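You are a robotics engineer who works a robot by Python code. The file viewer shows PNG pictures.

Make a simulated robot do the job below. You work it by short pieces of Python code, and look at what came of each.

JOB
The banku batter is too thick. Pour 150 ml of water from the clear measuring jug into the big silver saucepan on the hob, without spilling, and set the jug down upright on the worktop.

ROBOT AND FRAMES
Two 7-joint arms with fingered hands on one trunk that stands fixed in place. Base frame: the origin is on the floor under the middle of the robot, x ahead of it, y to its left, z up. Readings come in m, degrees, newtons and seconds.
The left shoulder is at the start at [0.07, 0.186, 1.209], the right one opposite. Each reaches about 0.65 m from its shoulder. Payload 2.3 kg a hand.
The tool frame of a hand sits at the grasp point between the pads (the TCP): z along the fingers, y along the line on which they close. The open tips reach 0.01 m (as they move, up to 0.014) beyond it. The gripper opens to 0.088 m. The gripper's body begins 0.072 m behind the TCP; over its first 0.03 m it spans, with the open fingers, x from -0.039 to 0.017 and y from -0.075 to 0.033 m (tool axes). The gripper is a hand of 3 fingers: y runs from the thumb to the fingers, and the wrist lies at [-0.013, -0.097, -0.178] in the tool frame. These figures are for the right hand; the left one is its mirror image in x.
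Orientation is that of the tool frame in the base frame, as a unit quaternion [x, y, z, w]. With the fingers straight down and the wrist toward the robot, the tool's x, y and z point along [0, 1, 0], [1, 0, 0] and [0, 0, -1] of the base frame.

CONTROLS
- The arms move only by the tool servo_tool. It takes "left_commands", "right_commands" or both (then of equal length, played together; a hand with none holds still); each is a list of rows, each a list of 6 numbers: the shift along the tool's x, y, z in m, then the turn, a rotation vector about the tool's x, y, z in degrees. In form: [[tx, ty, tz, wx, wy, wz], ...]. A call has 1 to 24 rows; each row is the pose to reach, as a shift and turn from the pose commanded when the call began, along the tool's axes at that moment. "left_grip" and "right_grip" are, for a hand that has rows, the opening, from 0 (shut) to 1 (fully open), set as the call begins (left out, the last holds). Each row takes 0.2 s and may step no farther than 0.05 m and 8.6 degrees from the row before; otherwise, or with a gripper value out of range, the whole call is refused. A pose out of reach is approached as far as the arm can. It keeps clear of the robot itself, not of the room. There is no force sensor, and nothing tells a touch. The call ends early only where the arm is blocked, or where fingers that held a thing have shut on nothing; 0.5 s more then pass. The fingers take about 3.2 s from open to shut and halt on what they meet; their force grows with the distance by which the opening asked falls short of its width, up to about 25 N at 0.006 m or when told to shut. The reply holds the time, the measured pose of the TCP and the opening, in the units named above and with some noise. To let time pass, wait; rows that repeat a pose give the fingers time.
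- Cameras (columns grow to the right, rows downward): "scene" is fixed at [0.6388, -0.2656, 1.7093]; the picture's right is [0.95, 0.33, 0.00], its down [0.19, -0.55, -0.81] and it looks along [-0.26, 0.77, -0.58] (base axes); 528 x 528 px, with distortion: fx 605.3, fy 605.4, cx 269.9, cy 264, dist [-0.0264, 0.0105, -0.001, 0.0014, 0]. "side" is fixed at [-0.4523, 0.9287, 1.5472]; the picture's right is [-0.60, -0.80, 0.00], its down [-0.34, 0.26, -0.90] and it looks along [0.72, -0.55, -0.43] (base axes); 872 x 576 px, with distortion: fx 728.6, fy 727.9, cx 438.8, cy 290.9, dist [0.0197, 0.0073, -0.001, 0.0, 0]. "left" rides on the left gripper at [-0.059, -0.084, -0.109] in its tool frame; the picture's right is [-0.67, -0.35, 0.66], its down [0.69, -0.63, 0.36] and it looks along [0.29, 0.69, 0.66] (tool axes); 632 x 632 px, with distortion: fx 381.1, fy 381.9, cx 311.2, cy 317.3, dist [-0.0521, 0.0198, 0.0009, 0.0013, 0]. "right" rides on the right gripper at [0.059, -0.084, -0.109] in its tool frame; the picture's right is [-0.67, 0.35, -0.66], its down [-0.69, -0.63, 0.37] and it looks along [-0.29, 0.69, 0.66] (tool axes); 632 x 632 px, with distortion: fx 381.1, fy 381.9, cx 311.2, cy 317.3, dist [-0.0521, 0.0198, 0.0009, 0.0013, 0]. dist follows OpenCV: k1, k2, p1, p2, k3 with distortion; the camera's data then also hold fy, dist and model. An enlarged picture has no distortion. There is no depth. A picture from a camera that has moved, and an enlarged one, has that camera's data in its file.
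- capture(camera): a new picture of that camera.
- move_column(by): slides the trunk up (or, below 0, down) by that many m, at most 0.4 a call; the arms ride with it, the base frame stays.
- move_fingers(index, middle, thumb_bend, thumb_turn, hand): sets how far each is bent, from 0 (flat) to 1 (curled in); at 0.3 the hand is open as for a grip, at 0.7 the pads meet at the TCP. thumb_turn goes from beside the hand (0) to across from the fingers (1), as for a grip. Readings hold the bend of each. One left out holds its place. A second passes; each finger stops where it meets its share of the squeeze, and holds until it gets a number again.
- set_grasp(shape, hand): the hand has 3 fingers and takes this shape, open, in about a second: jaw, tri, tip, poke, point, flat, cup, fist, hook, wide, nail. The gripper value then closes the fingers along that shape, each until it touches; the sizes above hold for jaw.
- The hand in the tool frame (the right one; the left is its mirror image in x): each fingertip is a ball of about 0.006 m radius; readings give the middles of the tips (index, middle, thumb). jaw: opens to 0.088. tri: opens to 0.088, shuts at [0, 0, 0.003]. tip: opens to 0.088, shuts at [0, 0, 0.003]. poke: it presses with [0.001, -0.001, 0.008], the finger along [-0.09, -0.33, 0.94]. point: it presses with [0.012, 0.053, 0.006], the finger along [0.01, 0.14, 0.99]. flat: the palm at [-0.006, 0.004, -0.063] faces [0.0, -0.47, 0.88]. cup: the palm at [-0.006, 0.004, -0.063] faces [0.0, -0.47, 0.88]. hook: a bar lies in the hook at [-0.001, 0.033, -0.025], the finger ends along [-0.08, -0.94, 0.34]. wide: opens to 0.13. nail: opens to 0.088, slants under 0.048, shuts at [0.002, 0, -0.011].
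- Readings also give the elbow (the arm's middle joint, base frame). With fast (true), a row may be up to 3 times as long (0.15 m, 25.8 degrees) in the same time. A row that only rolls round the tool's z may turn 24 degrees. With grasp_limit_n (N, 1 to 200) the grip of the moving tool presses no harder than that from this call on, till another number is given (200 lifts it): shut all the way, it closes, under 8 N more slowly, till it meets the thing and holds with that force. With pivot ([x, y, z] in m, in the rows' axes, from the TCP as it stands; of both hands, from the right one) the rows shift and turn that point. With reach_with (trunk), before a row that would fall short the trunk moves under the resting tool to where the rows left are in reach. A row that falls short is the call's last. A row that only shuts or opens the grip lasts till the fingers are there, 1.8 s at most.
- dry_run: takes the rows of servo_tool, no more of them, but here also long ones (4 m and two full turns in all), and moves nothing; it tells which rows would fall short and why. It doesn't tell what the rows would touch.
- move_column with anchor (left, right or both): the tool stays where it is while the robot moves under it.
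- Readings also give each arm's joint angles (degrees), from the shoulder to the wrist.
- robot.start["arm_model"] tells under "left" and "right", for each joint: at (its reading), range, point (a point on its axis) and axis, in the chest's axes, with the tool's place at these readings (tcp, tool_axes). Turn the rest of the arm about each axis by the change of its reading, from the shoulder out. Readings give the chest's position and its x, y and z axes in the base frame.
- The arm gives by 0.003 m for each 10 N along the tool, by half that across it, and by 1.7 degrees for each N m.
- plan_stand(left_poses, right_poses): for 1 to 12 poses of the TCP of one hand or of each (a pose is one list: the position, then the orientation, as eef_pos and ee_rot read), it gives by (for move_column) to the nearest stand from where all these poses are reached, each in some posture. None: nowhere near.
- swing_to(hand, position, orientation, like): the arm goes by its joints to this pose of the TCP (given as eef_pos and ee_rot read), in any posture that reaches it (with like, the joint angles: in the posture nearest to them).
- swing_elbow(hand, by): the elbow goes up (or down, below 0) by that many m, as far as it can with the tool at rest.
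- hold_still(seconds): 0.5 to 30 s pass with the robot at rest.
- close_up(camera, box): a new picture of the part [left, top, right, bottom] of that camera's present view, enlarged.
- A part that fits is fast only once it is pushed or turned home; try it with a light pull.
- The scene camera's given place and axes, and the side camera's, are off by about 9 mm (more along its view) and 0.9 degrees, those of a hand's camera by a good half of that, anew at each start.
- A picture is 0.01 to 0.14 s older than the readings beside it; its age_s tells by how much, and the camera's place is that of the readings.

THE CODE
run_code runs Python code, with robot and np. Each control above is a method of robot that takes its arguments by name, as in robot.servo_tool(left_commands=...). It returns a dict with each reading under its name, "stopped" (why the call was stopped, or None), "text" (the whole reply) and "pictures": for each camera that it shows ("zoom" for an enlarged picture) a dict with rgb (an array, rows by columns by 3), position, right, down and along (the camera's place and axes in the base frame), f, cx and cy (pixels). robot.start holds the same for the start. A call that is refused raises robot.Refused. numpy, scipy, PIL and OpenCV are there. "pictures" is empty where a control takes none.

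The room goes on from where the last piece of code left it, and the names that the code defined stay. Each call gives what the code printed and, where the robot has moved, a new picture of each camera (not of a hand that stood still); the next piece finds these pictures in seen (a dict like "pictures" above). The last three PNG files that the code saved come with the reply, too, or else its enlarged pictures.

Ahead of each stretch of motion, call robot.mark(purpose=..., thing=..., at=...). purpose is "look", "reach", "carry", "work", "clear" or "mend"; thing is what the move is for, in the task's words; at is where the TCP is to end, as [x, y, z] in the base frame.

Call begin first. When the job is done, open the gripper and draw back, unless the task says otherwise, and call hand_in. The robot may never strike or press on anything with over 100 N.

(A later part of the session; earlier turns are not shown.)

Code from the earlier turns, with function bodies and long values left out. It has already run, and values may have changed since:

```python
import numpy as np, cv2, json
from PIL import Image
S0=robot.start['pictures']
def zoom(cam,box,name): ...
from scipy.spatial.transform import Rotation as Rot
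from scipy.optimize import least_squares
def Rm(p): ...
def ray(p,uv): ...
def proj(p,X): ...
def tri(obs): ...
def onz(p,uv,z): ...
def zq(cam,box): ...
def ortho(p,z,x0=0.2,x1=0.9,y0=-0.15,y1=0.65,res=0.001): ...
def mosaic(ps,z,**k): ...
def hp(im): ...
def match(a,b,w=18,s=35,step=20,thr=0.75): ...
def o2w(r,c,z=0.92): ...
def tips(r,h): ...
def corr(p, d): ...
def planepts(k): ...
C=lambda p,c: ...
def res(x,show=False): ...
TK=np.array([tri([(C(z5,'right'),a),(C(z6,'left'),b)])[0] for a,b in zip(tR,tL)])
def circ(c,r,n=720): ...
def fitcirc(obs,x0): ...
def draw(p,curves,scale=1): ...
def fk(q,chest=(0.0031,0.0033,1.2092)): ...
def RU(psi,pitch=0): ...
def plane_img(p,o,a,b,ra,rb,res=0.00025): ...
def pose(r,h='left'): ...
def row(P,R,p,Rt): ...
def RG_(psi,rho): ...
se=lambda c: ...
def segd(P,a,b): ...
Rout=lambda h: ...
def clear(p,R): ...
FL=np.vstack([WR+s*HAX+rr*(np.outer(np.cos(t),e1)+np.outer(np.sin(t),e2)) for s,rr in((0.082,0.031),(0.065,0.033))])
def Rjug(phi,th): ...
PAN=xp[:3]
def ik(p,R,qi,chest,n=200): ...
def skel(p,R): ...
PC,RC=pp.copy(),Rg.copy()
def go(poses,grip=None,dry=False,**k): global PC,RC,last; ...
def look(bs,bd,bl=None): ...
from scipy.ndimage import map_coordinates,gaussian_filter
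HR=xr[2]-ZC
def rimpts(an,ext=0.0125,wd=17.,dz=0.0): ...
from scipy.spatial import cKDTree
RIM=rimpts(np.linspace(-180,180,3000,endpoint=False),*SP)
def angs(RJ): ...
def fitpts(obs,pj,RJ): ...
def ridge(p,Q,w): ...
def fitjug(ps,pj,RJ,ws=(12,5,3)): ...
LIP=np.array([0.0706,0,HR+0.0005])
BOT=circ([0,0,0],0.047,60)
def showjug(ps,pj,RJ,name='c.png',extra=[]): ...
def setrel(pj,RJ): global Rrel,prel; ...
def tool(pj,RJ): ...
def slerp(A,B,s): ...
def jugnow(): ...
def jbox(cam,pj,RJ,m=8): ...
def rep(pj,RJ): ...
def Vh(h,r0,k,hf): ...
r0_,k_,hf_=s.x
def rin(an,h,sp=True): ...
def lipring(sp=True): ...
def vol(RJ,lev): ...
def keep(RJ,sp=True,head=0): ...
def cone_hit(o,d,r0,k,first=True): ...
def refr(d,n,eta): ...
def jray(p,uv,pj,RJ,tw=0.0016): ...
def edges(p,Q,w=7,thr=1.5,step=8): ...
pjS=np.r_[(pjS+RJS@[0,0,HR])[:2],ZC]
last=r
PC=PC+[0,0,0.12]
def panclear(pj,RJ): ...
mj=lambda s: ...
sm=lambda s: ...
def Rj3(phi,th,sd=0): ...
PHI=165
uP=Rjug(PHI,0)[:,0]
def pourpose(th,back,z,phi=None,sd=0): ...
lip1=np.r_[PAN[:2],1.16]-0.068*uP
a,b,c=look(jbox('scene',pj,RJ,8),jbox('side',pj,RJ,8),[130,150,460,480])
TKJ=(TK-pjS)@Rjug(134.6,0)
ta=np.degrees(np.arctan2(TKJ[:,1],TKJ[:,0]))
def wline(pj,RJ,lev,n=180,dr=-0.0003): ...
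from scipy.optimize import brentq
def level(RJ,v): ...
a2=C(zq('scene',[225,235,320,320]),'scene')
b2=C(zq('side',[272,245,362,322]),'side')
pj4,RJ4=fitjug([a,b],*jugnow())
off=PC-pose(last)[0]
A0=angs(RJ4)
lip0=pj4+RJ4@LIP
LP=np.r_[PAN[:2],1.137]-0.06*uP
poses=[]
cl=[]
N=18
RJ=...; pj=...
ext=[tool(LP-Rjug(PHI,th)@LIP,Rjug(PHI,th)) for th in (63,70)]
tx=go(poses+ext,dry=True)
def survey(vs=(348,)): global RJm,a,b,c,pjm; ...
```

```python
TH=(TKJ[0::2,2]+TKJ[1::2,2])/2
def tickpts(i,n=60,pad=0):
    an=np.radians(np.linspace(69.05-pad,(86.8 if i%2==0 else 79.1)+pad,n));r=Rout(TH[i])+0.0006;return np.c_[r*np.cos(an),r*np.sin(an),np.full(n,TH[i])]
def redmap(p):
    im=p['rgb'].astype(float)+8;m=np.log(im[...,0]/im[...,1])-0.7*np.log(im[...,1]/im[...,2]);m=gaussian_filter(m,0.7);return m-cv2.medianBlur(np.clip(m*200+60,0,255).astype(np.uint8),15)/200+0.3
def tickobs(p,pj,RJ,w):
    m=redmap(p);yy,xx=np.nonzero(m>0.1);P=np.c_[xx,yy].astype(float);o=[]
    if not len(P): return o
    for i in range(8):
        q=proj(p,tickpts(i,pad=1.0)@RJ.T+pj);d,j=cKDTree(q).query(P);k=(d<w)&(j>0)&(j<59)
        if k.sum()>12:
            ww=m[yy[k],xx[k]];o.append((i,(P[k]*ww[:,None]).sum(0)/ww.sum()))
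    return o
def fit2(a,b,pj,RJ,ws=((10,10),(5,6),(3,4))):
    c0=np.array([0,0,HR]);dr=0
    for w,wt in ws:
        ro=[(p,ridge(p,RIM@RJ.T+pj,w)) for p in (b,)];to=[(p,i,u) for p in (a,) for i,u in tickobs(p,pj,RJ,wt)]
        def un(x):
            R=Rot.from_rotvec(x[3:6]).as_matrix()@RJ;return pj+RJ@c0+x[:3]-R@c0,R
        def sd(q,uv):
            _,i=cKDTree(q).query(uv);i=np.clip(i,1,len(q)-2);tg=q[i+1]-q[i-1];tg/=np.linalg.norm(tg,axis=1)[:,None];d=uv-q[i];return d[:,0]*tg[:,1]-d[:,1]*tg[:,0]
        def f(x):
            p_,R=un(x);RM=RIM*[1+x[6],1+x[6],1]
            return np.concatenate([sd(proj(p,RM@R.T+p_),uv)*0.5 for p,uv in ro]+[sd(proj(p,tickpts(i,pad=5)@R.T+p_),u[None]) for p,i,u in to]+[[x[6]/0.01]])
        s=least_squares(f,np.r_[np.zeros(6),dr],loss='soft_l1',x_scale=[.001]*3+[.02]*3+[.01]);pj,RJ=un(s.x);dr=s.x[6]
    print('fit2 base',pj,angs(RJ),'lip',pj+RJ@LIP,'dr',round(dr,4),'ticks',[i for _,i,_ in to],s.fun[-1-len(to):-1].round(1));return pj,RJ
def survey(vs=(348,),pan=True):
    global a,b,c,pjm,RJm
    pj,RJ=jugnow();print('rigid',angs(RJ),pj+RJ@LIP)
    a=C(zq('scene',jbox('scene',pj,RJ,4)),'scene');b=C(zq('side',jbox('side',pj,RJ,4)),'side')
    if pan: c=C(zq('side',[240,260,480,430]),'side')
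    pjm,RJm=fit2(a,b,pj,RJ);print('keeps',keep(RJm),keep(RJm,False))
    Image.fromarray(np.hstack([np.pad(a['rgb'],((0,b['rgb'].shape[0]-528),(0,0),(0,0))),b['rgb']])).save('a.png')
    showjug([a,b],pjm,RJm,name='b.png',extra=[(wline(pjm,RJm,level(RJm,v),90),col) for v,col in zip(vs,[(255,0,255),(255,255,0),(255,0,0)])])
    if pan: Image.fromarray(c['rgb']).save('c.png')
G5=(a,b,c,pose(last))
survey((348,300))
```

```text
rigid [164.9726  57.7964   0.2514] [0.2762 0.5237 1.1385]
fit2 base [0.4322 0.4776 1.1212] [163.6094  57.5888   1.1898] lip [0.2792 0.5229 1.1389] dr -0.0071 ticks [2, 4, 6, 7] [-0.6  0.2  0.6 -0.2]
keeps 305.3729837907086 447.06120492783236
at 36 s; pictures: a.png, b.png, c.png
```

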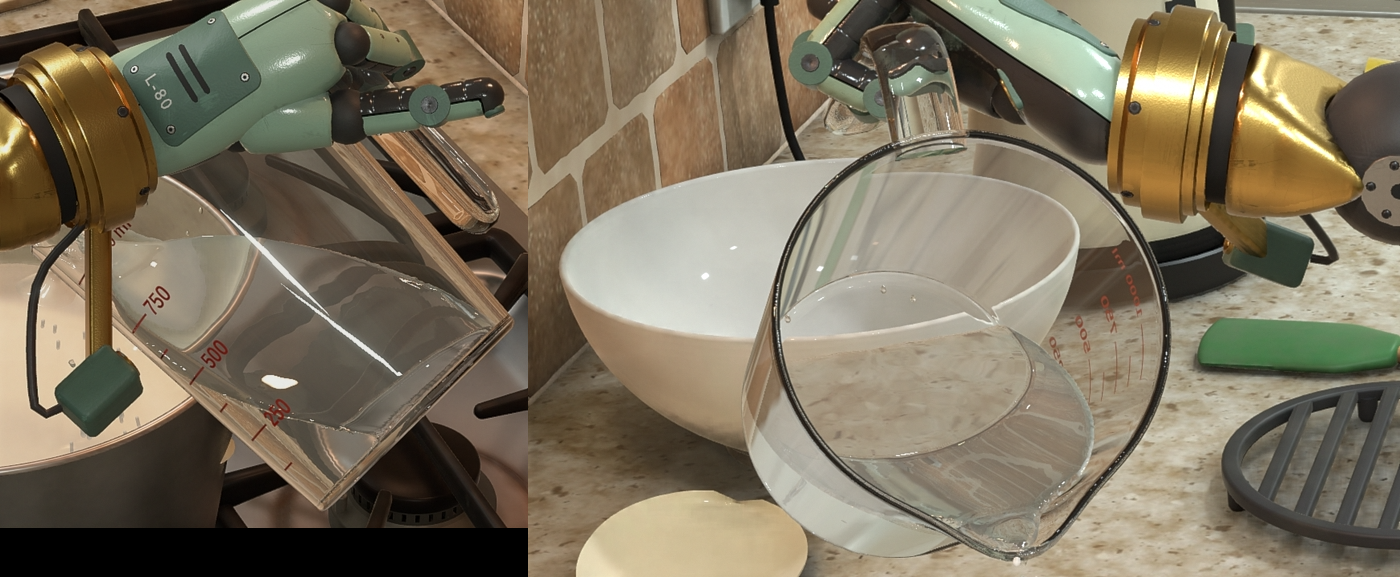

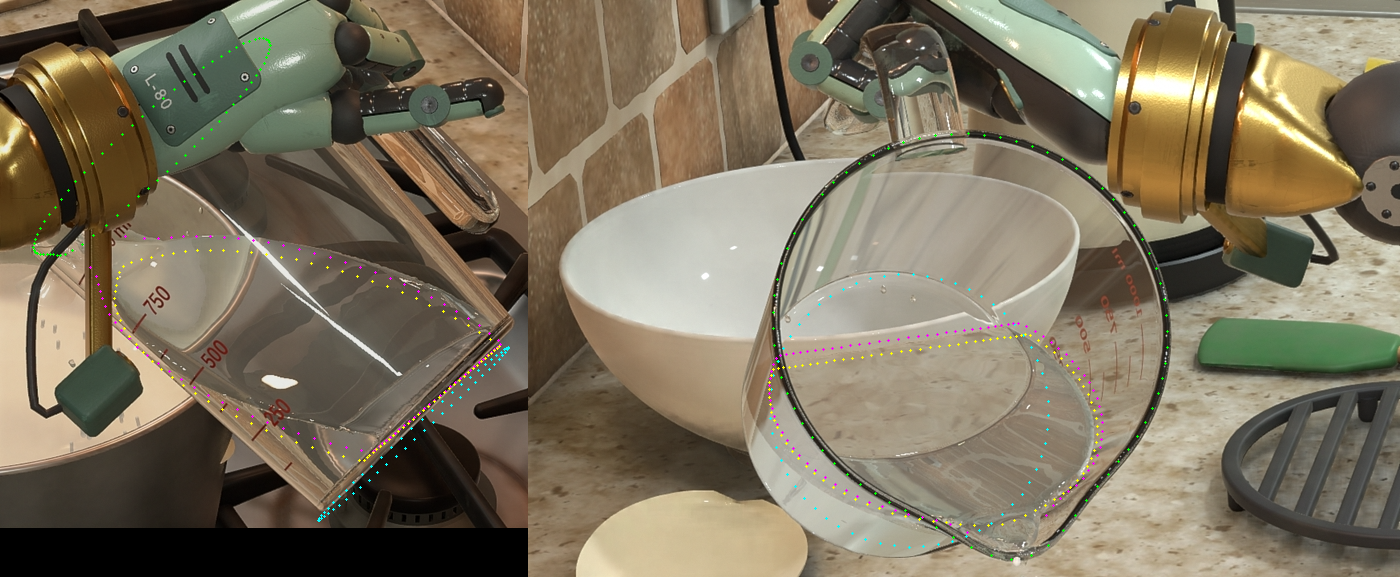

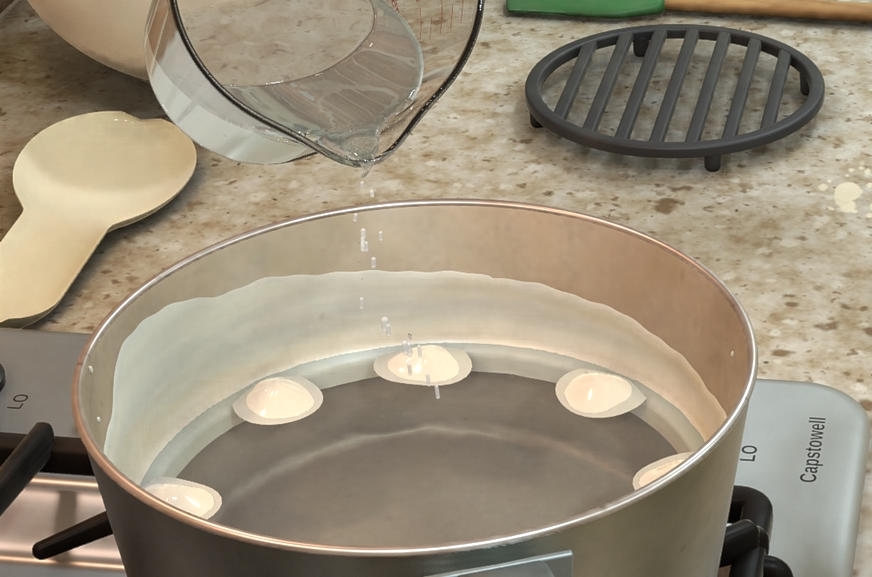

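```python
a2=C(zq('scene',[228,218,318,308]),'scene');a3=C(zq('scene',[190,235,290,335]),'scene');b2=C(zq('side',[272,252,380,324]),'side');b3=C(zq('side',[295,280,391,376]),'side')
P,R=pose(last)
Image.fromarray(np.hstack([np.pad(a3['rgb'],((0,49),(0,0),(0,0))),b3['rgb']])).save('a.png')
Image.fromarray(np.hstack([np.pad(a2['rgb'],((0,49),(0,0),(0,0))),b2['rgb']])).save('b.png')
showjug([a2,b2],pjm,RJm,name='c.png',extra=[(TKJ@RJm.T+pjm,(255,255,0)),(tips(last,'left'),(255,0,0)),(FL@R.T+P,(255,0,0)),(circ([0,0,0.004],Rout(0.004),60)@RJm.T+pjm,(0,0,255))])
```

```text
at 38 s; pictures: a.png, b.png, c.png
```

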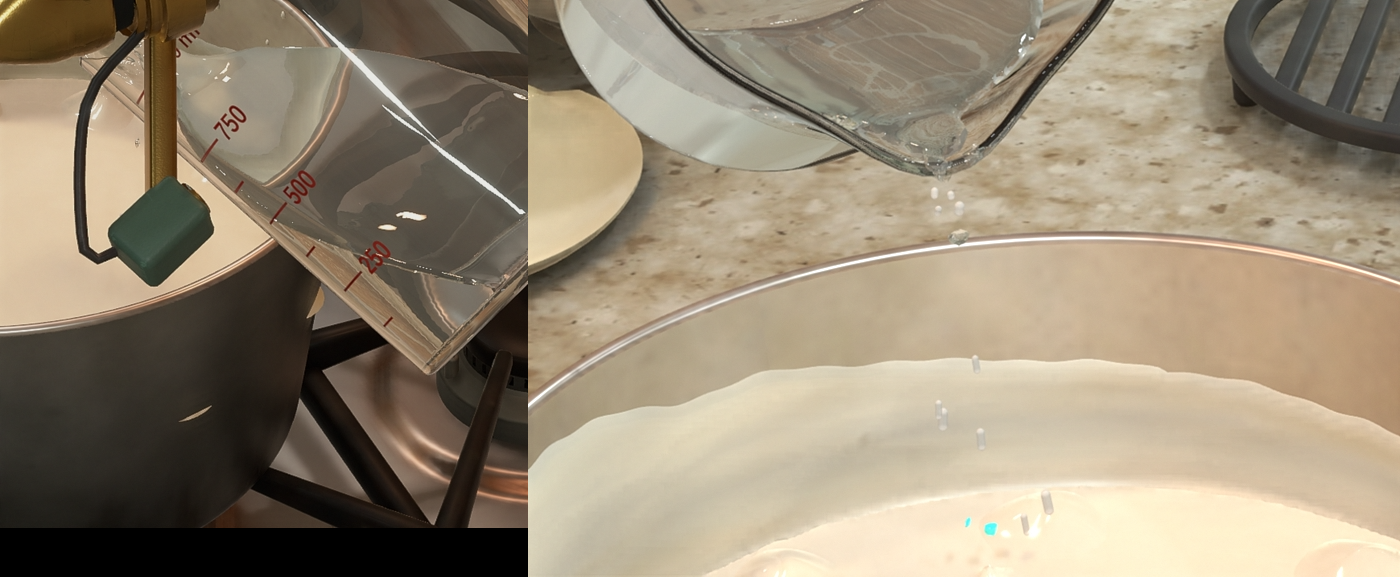

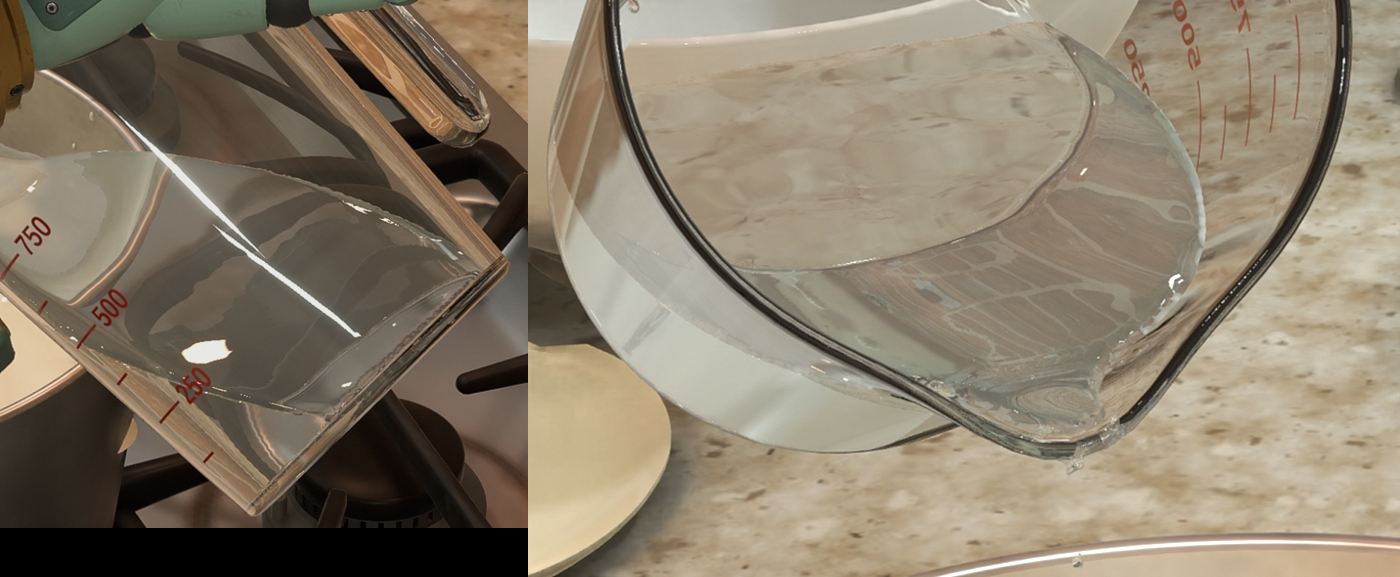

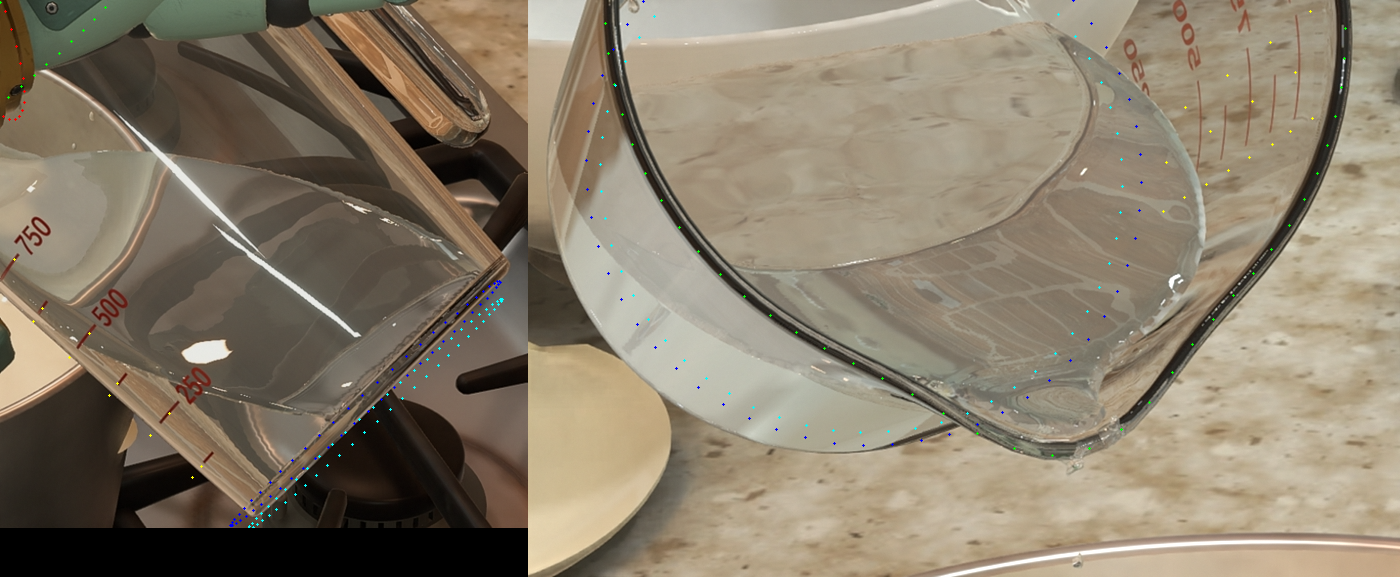

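```python
def tend(i,top): return tickpts(i)[-1 if top else 0]
def fit3(b,pj,RJ,pts,ws=(8,4,3),show=True):
    c0=np.array([0,0,HR]);dr=0
    for w in ws:
        ro=ridge(b,RIM@RJ.T+pj,w)
        def un(x):
            R=Rot.from_rotvec(x[3:6]).as_matrix()@RJ;return pj+RJ@c0+x[:3]-R@c0,R
        def sd(q,uv):
            _,i=cKDTree(q).query(uv);i=np.clip(i,1,len(q)-2);tg=q[i+1]-q[i-1];tg/=np.linalg.norm(tg,axis=1)[:,None];d=uv-q[i];return d[:,0]*tg[:,1]-d[:,1]*tg[:,0]
        def f(x):
            p_,R=un(x);RM=RIM*[1+x[6],1+x[6],1]
            return np.concatenate([sd(proj(b,RM@R.T+p_),ro)*0.25]+[proj(p,R@X+p_)[0]-u for p,X,u in pts]+[[x[6]/0.01]])
        s=least_squares(f,np.r_[np.zeros(6),dr],loss='soft_l1',x_scale=[.001]*3+[.02]*3+[.01]);pj,RJ=un(s.x);dr=s.x[6]
    print('fit3 base',pj,angs(RJ),'lip',pj+RJ@LIP,'dr',round(dr,4),'rim',np.median(np.abs(s.fun[:len(ro)]))*4,'n',len(pts),'pts',s.fun[len(ro):-1].round(1));return pj,RJ
pts=[(a2,tend(i,1),u) for i,u in zip(range(2,8),[(18,255),(47,301),(96,325),(127,373),(179,403),(214,452)])]+[(a2,tend(i,0),u) for i,u in zip(range(2,8),[(2,275),(38,312),(78,347),(118,385),(160,424),(204,463)])]
pts+=[(b2,tend(i,1),u) for i,u in enumerate([(769,15),(747,75),(721,48),(698,105),(671,81)])]+[(b2,tend(i,0),u) for i,u in enumerate([(770,120),(743,132),(718,145),(694,159)])]
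pj5,RJ5=fit3(b,pjm,RJm,pts);print(keep(RJ5),keep(RJ5,False));rep(pj5,RJ5)
ex=[(wline(pj5,RJ5,level(RJ5,v),120),col) for v,col in ((348,(255,0,255)),(300,(255,255,0)))]
showjug([a2,b2],pj5,RJ5,name='c.png',extra=ex+[(circ([0,0,0.004],Rout(0.004),60)@RJ5.T+pj5,(0,0,255))])
showjug([a,b],pj5,RJ5,name='b.png',extra=ex)
G5=(a,b,a2,b2,pose(last))
```

```text
fit3 base [0.4311 0.4866 1.1218] [166.3334  57.2204  -0.1605] lip [0.2761 0.5243 1.1405] dr -0.0042 rim 1.2711752080599603 n 21 pts [ 2.3 -3.   2.1 -1.   1.6 -1.2  0.8 -0.5  1.5 -2.1 -0.1 -0.3 -0.2  2.7  2.1  0.5  0.5  0.6  0.4 -1.1  1.  -1.3  0.2 -0.9  1.7 -2.   3.6  0.2  1.4 -1.   3.1
  2.3  1.7  0.8  1.3 -0.2  3.9  2.   4.7  3.2  3.5  3.9]
313.5332603138381 455.6655093909279
lowest 0.16468964102573203 flange gap -0.0006090393003102129 cam 0.05168351590475929 [-0.0227  0.1039  0.0762] 
handle in tool [array([-0.0349,  0.0073, -0.0374]), array([-0.007 ,  0.0065, -0.0485]), array([ 0.007 ,  0.0062, -0.054 ])] u,w in tool [ 0.0746 -0.9641  0.255 ] [ 0.9293 -0.0256 -0.3685]
at 38 s; pictures: c.png, b.png
```

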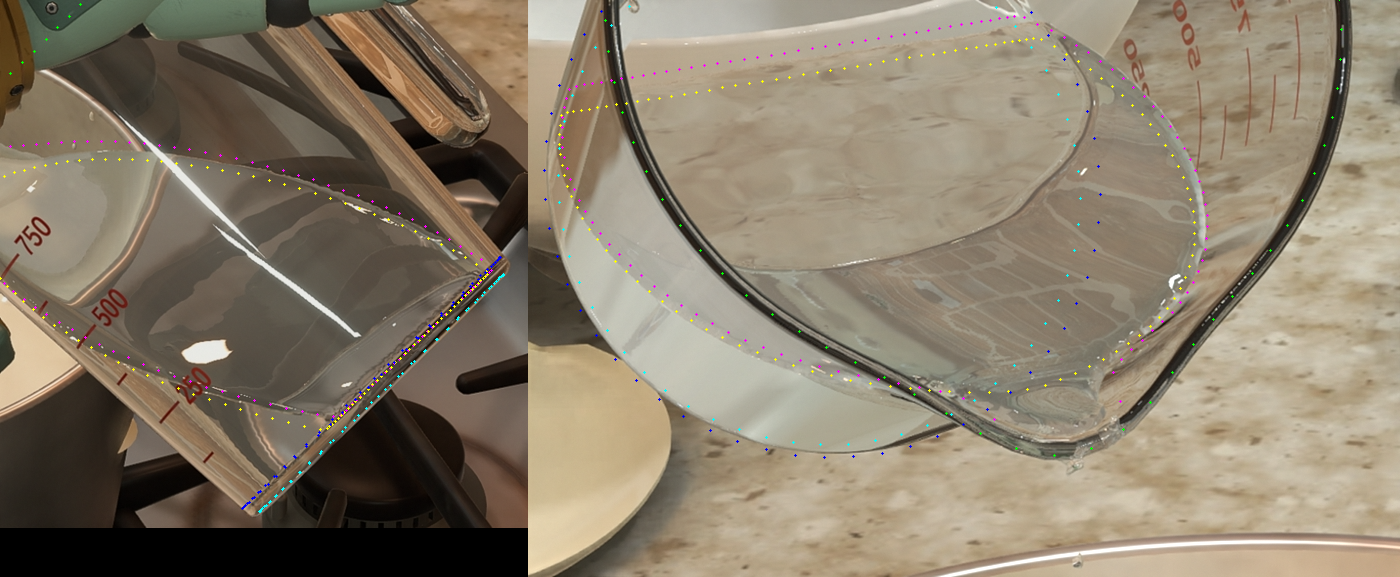

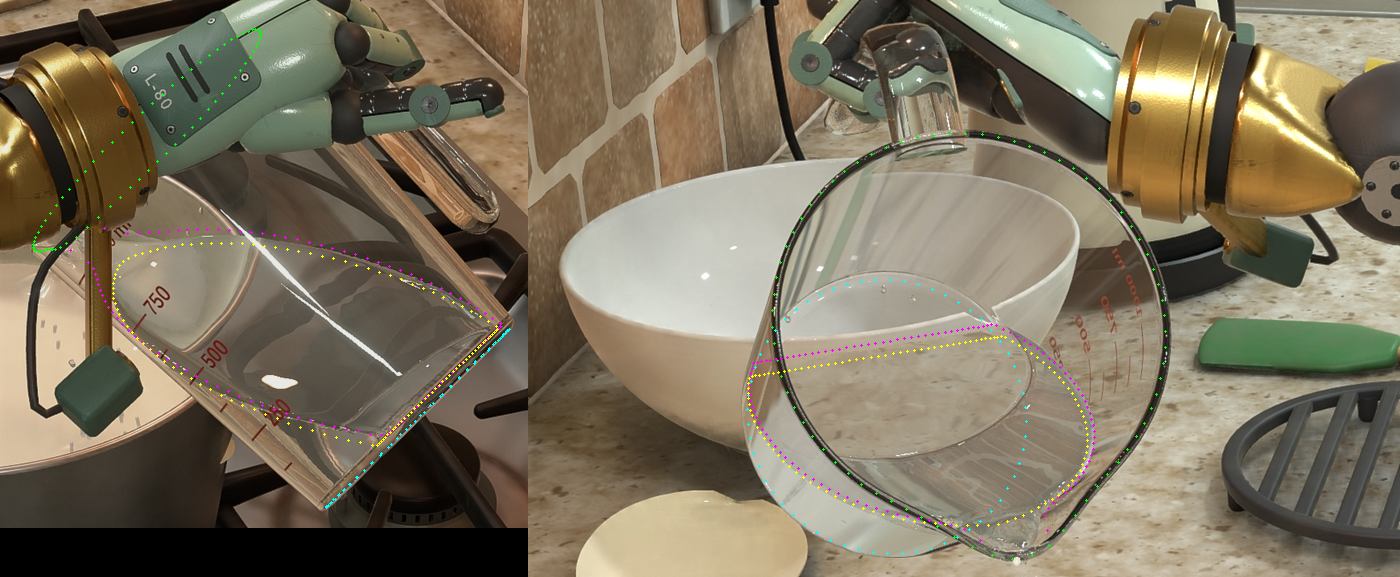

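```python
def tiltby(deg,N,dlip=(0,0,0),hold=0):
    pj,RJ=jugnow();lip=pj+RJ@LIP;v=Rjug(angs(RJ)[0],0)[:,1];o=[]
    for i in range(1,N+1):
        s_=0.5*sm(i/N)+0.5*i/N;Q=Rot.from_rotvec(np.radians(deg*s_)*v).as_matrix();o.append((lip+Q@(PC-lip)+np.array(dlip)*s_,Q@RC))
    return o+[o[-1]]*hold
def wbox(cam,pj,RJ,v,m=6):
    X=np.vstack([wline(pj,RJ,level(RJ,v),40),np.vstack([BOT,TKJ[4:]])@RJ.T+pj]);uv=proj(C(S0[cam],cam),X);lo=uv.min(0)-m;hi=uv.max(0)+m
    h,w=S0[cam]['rgb'].shape[:2]
    return [int(max(lo[0],0)),int(max(lo[1],0)),int(min(hi[0],w)),int(min(hi[1],h))]
def shots(v):
    global a2,b2,b,b3
    pj,RJ=jugnow();print('rigid',angs(RJ),pj+RJ@LIP)
    b3=C(zq('side',[285,270,405,390]),'side');b=C(zq('side',jbox('side',pj,RJ,4)),'side');a2=C(zq('scene',wbox('scene',pj,RJ,v)),'scene');b2=C(zq('side',wbox('side',pj,RJ,v)),'side')
def analyse(vs):
    global pjm,RJm
    pjm,RJm=jugnow()
    for w in (7,4):
        pts=[(p,tickpts(i)[30],u) for p in (a2,b2) for i,u in tickobs(p,pjm,RJm,w) if (i>=2 if p is a2 else i<=4)]
        pjm,RJm=fit3(b,pjm,RJm,pts,ws=(w+2,3))
    print('keeps',keep(RJm),'pan gap',panclear(pjm,RJm)[0])
    ex=[(wline(pjm,RJm,level(RJm,v),90),col) for v,col in zip(vs,[(255,0,255),(255,255,0)])]
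    Image.fromarray(np.hstack([b['rgb'],b3['rgb']])).save('a.png')
    Image.fromarray(np.hstack([np.pad(a2['rgb'],((0,49),(0,0),(0,0))),b2['rgb']])).save('b.png')
    showjug([a2,b2],pjm,RJm,name='c.png',extra=ex+[(TKJ@RJm.T+pjm,(0,0,255))])
setrel(pj5,RJ5)
ps=tiltby(5.4,14,(0,0,-0.005))
robot.mark(purpose='work',thing='pour water from the jug into the big silver saucepan',at=list(ps[-1][0]))
r=go(ps)
last=robot.hold_still(seconds=2.0)
shots(220);analyse((248,198))
```

```text
t 41.2 stopped None pos [0.3991 0.5402 1.2391] err [-0.0004  0.001  -0.0009] [-0.2246  0.2364 -0.0856] w 0.0001 [1.0, 1.0, 0.34, 0.11] [[-0.006, -0.0016, -0.0502], [0.0073, -0.0021, -0.0579], [-0.0433, 0.0401, -0.0359]] q [157.6, 8.8, -49.6, 112.1, 2.6, 54.6, -11.9] elbow [0.1712, 0.2379, 1.3627] chest [0.0047, 0.004, 1.1593]
rigid [166.2151  62.7716  -0.3591] [0.276  0.5253 1.1344]
fit3 base [0.4304 0.4897 1.1302] [167.293   61.623    0.0807] lip [0.2739 0.525  1.1366] dr -0.004 rim 1.405048709601208 n 11 pts [ 0.6 -0.8  1.7 -1.4  1.4 -0.6  1.  -1.2  0.3  1.1  1.  -1.2  4.   0.8  3.3  0.2  2.9  0.8  2.   2.1  1.4 -0.7]
fit3 base [0.43   0.4904 1.1297] [167.5732  61.3623   0.1676] lip [0.2733 0.5249 1.1369] dr -0.0034 rim 1.4012461311438331 n 11 pts [ 0.4 -0.7  1.5 -1.2  0.9 -0.1  0.8 -1.1 -0.   1.3  0.8 -1.3  3.3  4.7  2.7  0.6  2.3 -0.4  1.2  2.8  0.5 -0.7]
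keeps 226.46104777563994 pan gap 0.023282153476354827
at 44 s; pictures: scene, left, side, a.png, b.png, c.png
```

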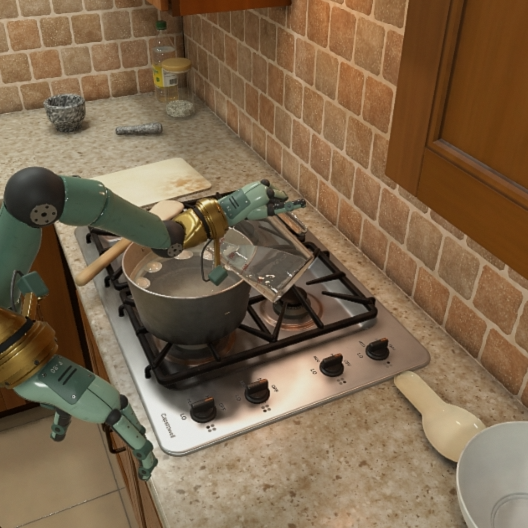

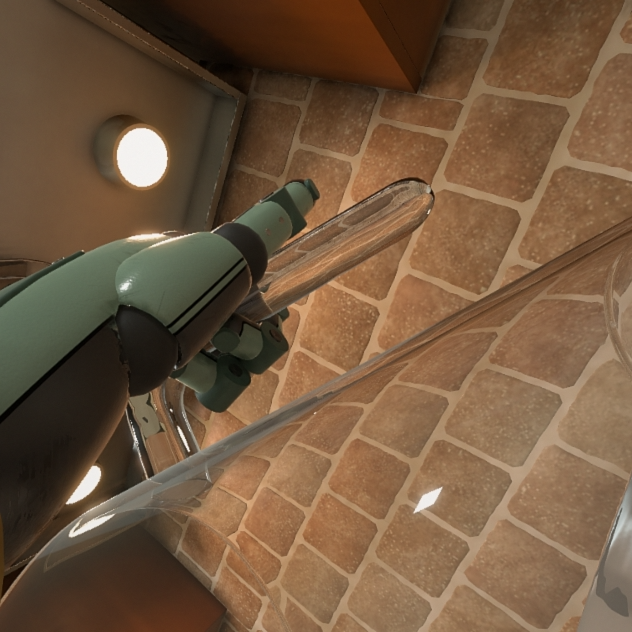

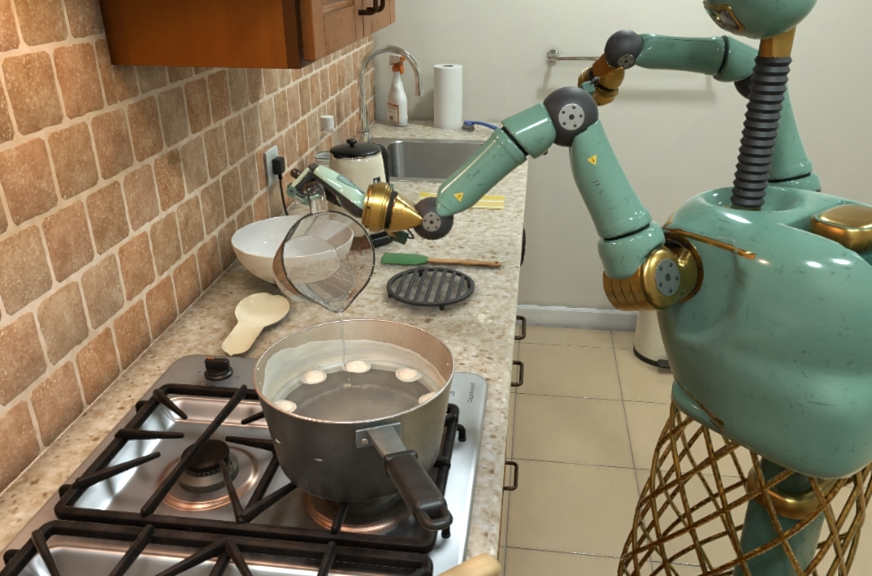

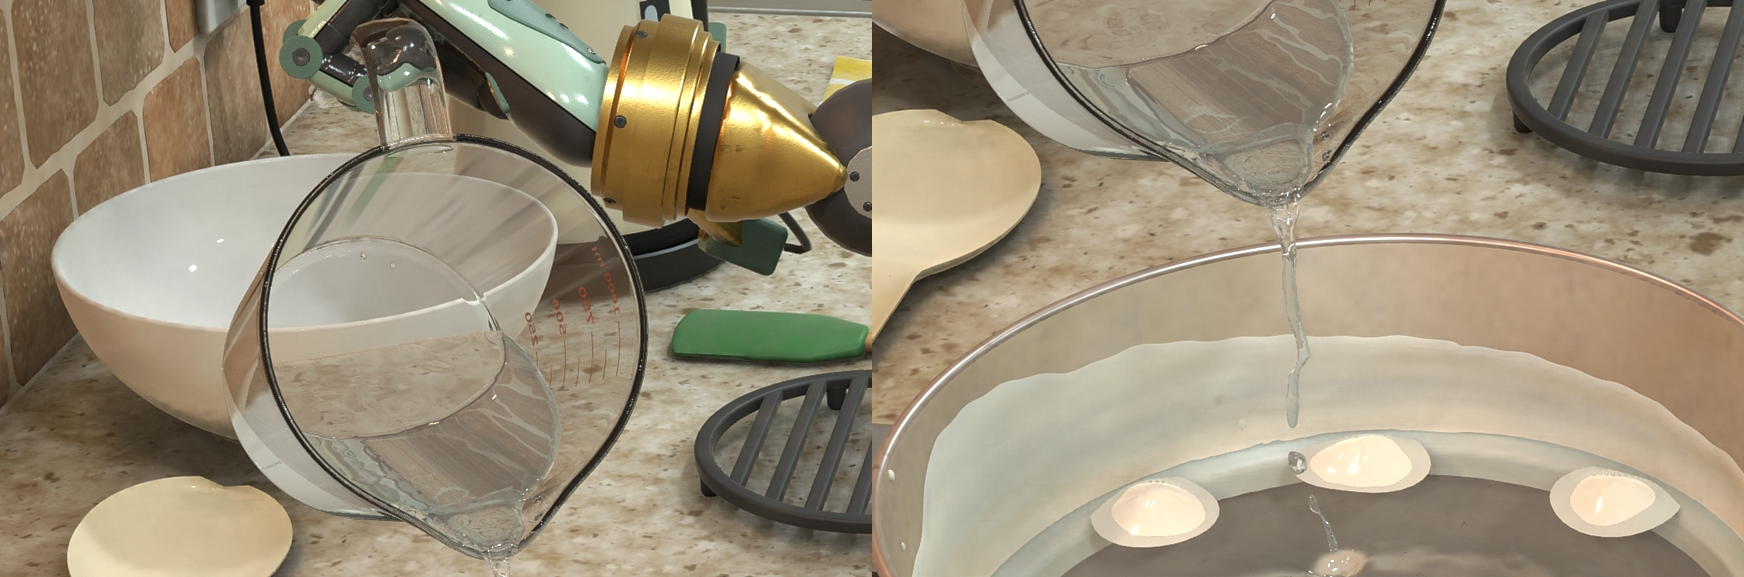

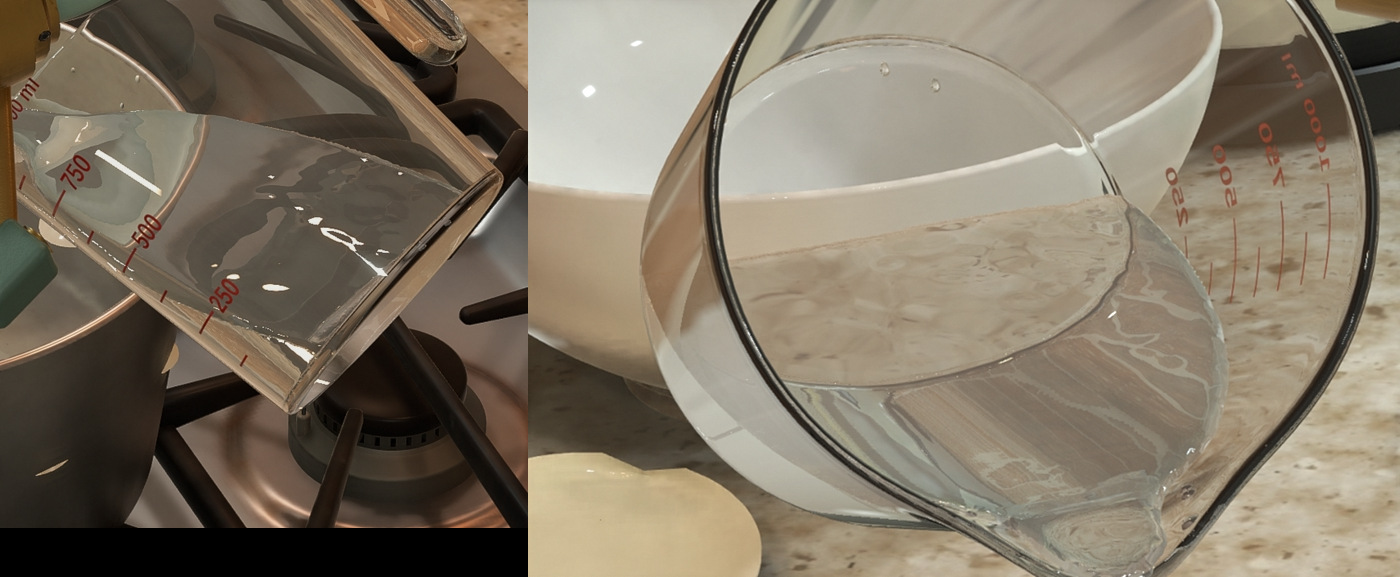

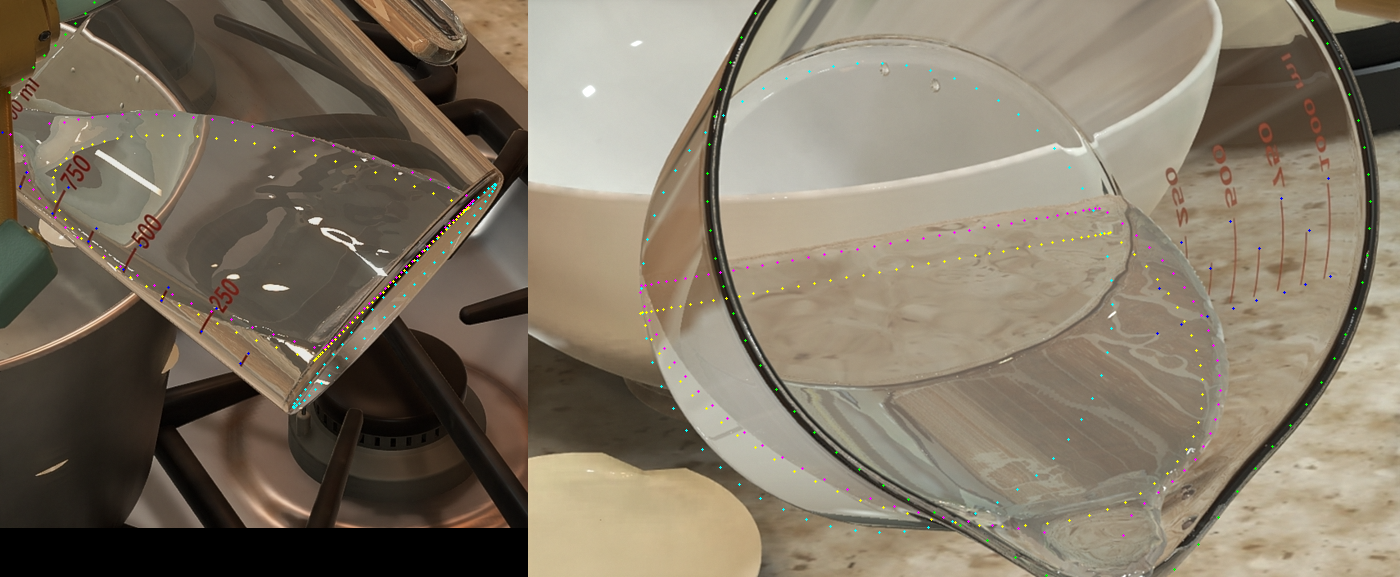

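```python
G6=(a2,b2,b,pose(last))
setrel(pjm,RJm)
ps=tiltby(2.2,6,(0,0,-0.002))
robot.mark(purpose='work',thing='pour water from the jug into the big silver saucepan',at=list(ps[-1][0]))
r=go(ps)
last=robot.hold_still(seconds=2.0)
shots(200);analyse((223,198))
```

```text
t 45.1 stopped None pos [0.3959 0.5417 1.242 ] err [ 0.0003  0.0016 -0.0005] [0.0457 0.1134 0.2472] w 0.0001 [1.0, 1.0, 0.34, 0.11] [[-0.006, -0.0016, -0.0502], [0.0073, -0.0021, -0.0579], [-0.0433, 0.0401, -0.0359]] q [155.5, 7.0, -51.7, 112.7, 3.2, 56.0, -6.8] elbow [0.1758, 0.2341, 1.3587] chest [0.0071, 0.0043, 1.1589]
rigid [168.0098  63.3147   0.3505] [0.2734 0.5247 1.136 ]
fit3 base [0.4305 0.4908 1.1361] [167.5454  64.0035  -0.6458] lip [0.2737 0.5254 1.1359] dr -0.0038 rim 1.0839621754943911 n 11 pts [-2.7  3.4  2.1 -1.4 -1.1  2.   1.8 -1.8 -1.8  2.5  2.2 -2.6  3.   0.9  1.9  0.1  1.9 -3.9 -0.4  4.1 -0.5 -0.8]
fit3 base [0.4305 0.4905 1.136 ] [167.4259  63.9344  -0.6309] lip [0.2737 0.5255 1.1359] dr -0.0041 rim 1.064771803471166 n 11 pts [-0.   0.   1.6 -1.2  1.1 -0.4  1.  -1.3 -0.2  1.6  1.1 -1.4  3.4  1.   2.4  0.3  2.6 -3.6  0.5  4.5  0.5  0.1]
keeps 178.11890066712914 pan gap 0.026007324743975612
at 48 s; pictures: scene, left, side, a.png, b.png, c.png
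```

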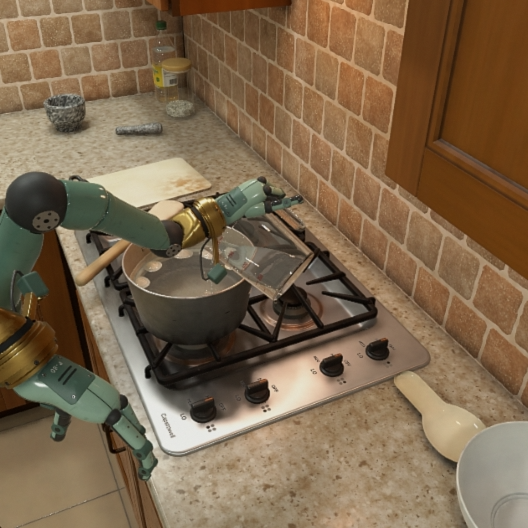

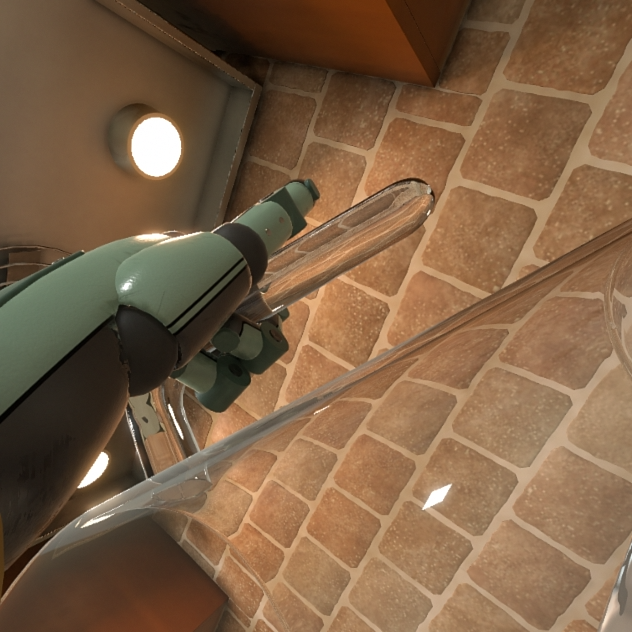

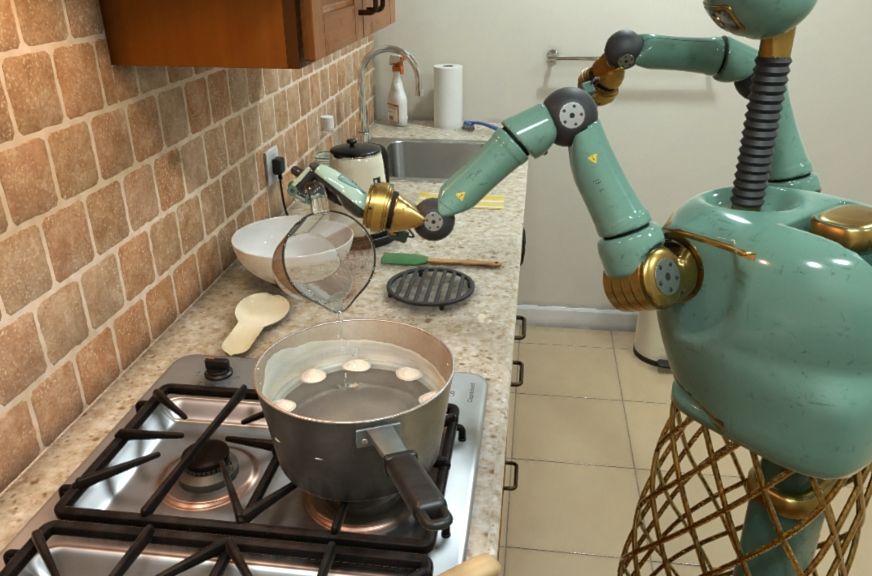

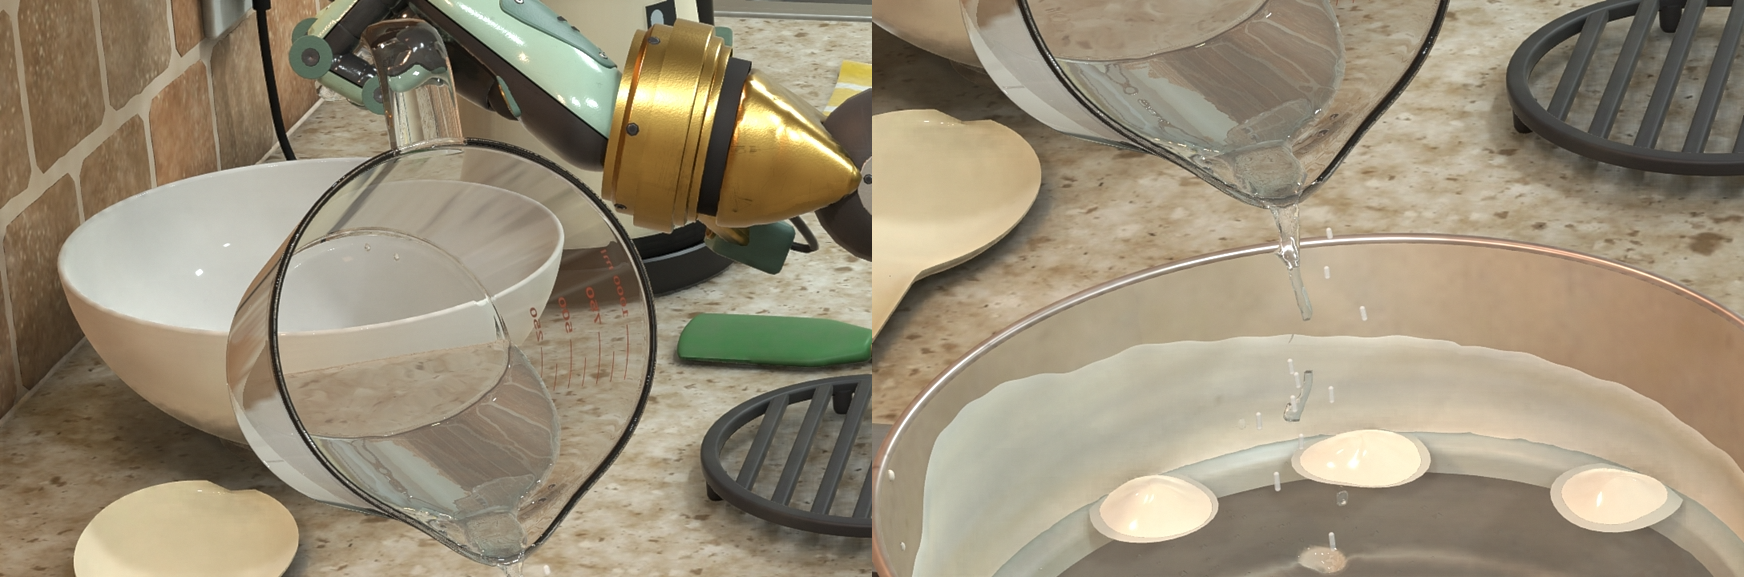

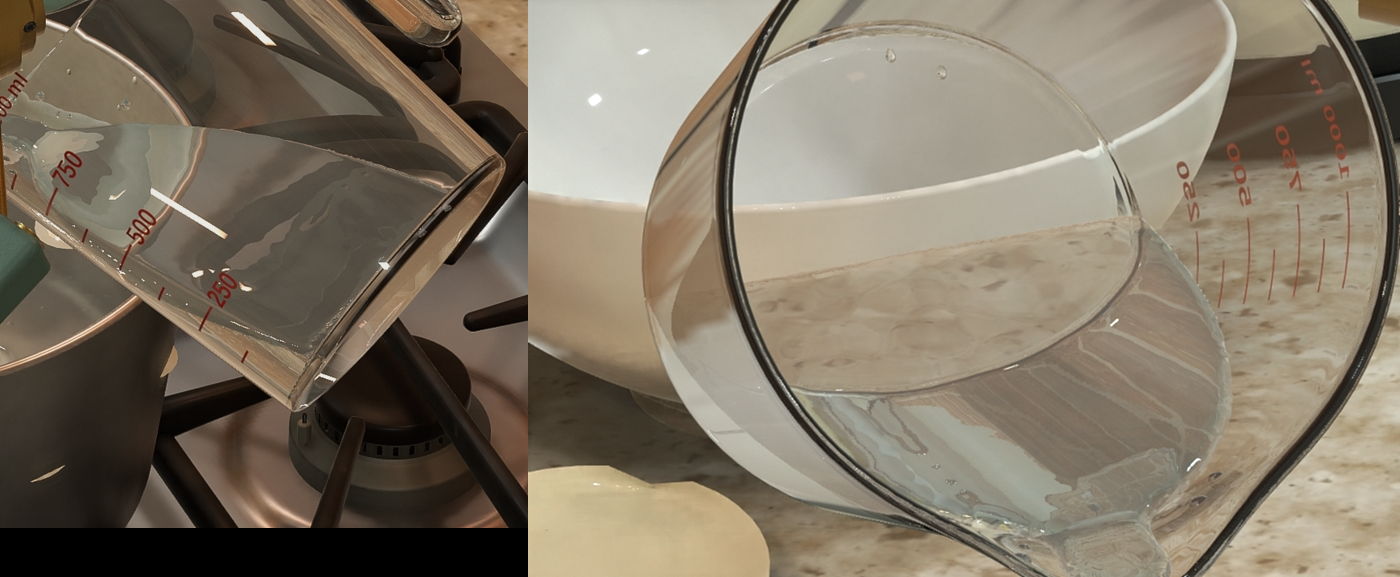

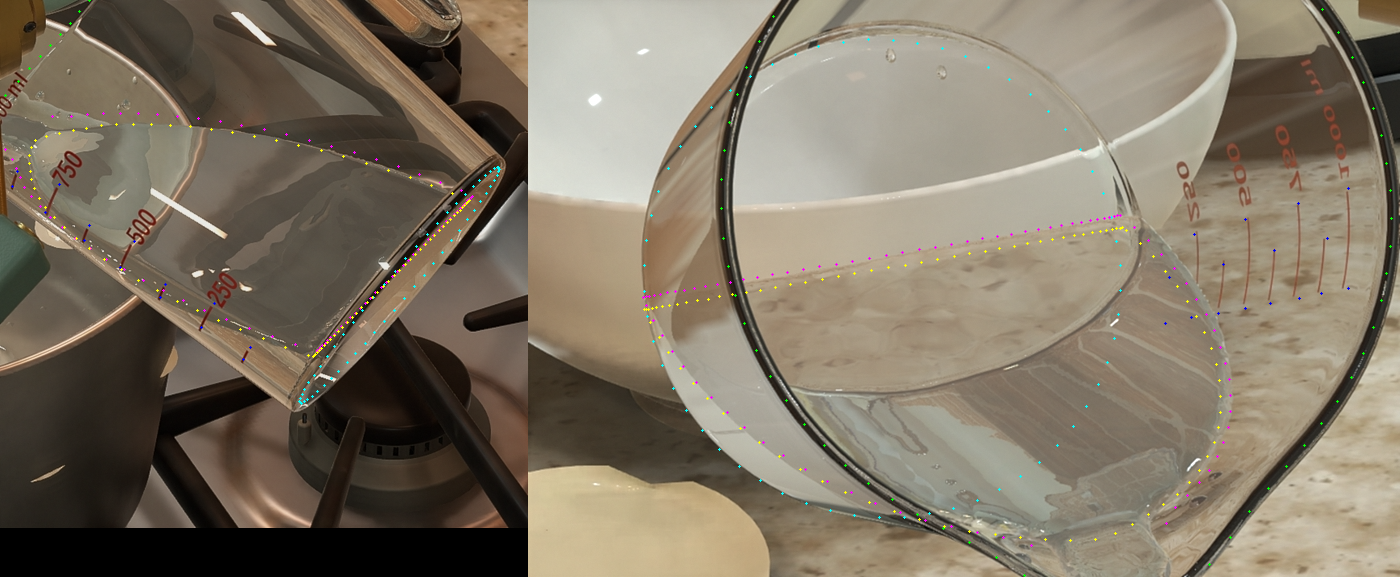

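```python
G7=(a2,b2,b,pose(last))
setrel(pjm,RJm)
ps=tiltby(-24,12,tuple(np.array([0,0,0.026])-0.008*uP))
robot.mark(purpose='work',thing='pour water from the jug into the big silver saucepan',at=list(ps[-1][0]))
last=robot.hold_still(seconds=2.0);print(last['t'])
r=go(ps)
pj,RJ=jugnow();print(angs(RJ))
a=C(zq('scene',jbox('scene',pj,RJ,4)),'scene')
shots(200)
pjm,RJm=fitjug([a,b],pj,RJ)
setrel(pjm,RJm)
analyse((223,198))
```

```text
49.8
t 52.6 stopped None pos [0.4348 0.531  1.2114] err [-0.001   0.0002 -0.0008] [-0.1667  0.1089  0.0569] w 0.0001 [1.0, 1.0, 0.34, 0.11] [[-0.006, -0.0016, -0.0502], [0.0073, -0.0021, -0.0579], [-0.0433, 0.0401, -0.0359]] q [145.8, 1.0, -52.1, 103.4, 1.0, 37.5, -15.7] elbow [0.2133, 0.2083, 1.3399] chest [0.0074, 0.0039, 1.1589]
[166.9059  40.1695  -0.4889]
rigid [166.9059  40.1695  -0.4889] [0.2806 0.5226 1.1609]
jug base [0.4246 0.4865 1.0952] heading,tilt,side [164.9965  40.8168  -0.2225] lip [0.2819 0.5245 1.1582] res 0.69 [42, 207]
fit3 base [0.4256 0.4865 1.0966] [166.0939  41.5635   0.7672] lip [0.2816 0.523  1.1577] dr -0.0051 rim 0.6656239425714445 n 6 pts [-9.2  2.4  0.4 -0.3 -0.6  0.1  0.5 -0.6 -1.3  0.7  0.9 -0.1]
fit3 base [0.4261 0.4867 1.097 ] [166.2552  41.8151   0.7812] lip [0.2817 0.5228 1.1574] dr -0.0058 rim 0.5927023666680128 n 6 pts [-9.9  2.9  0.8 -0.3 -0.3  0.1  0.3 -0.5 -1.5  0.7  0.5 -0.2]
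keeps 658.5315562621948 pan gap 0.01786974194386772
at 53 s; pictures: scene, left, side, a.png, b.png, c.png
```

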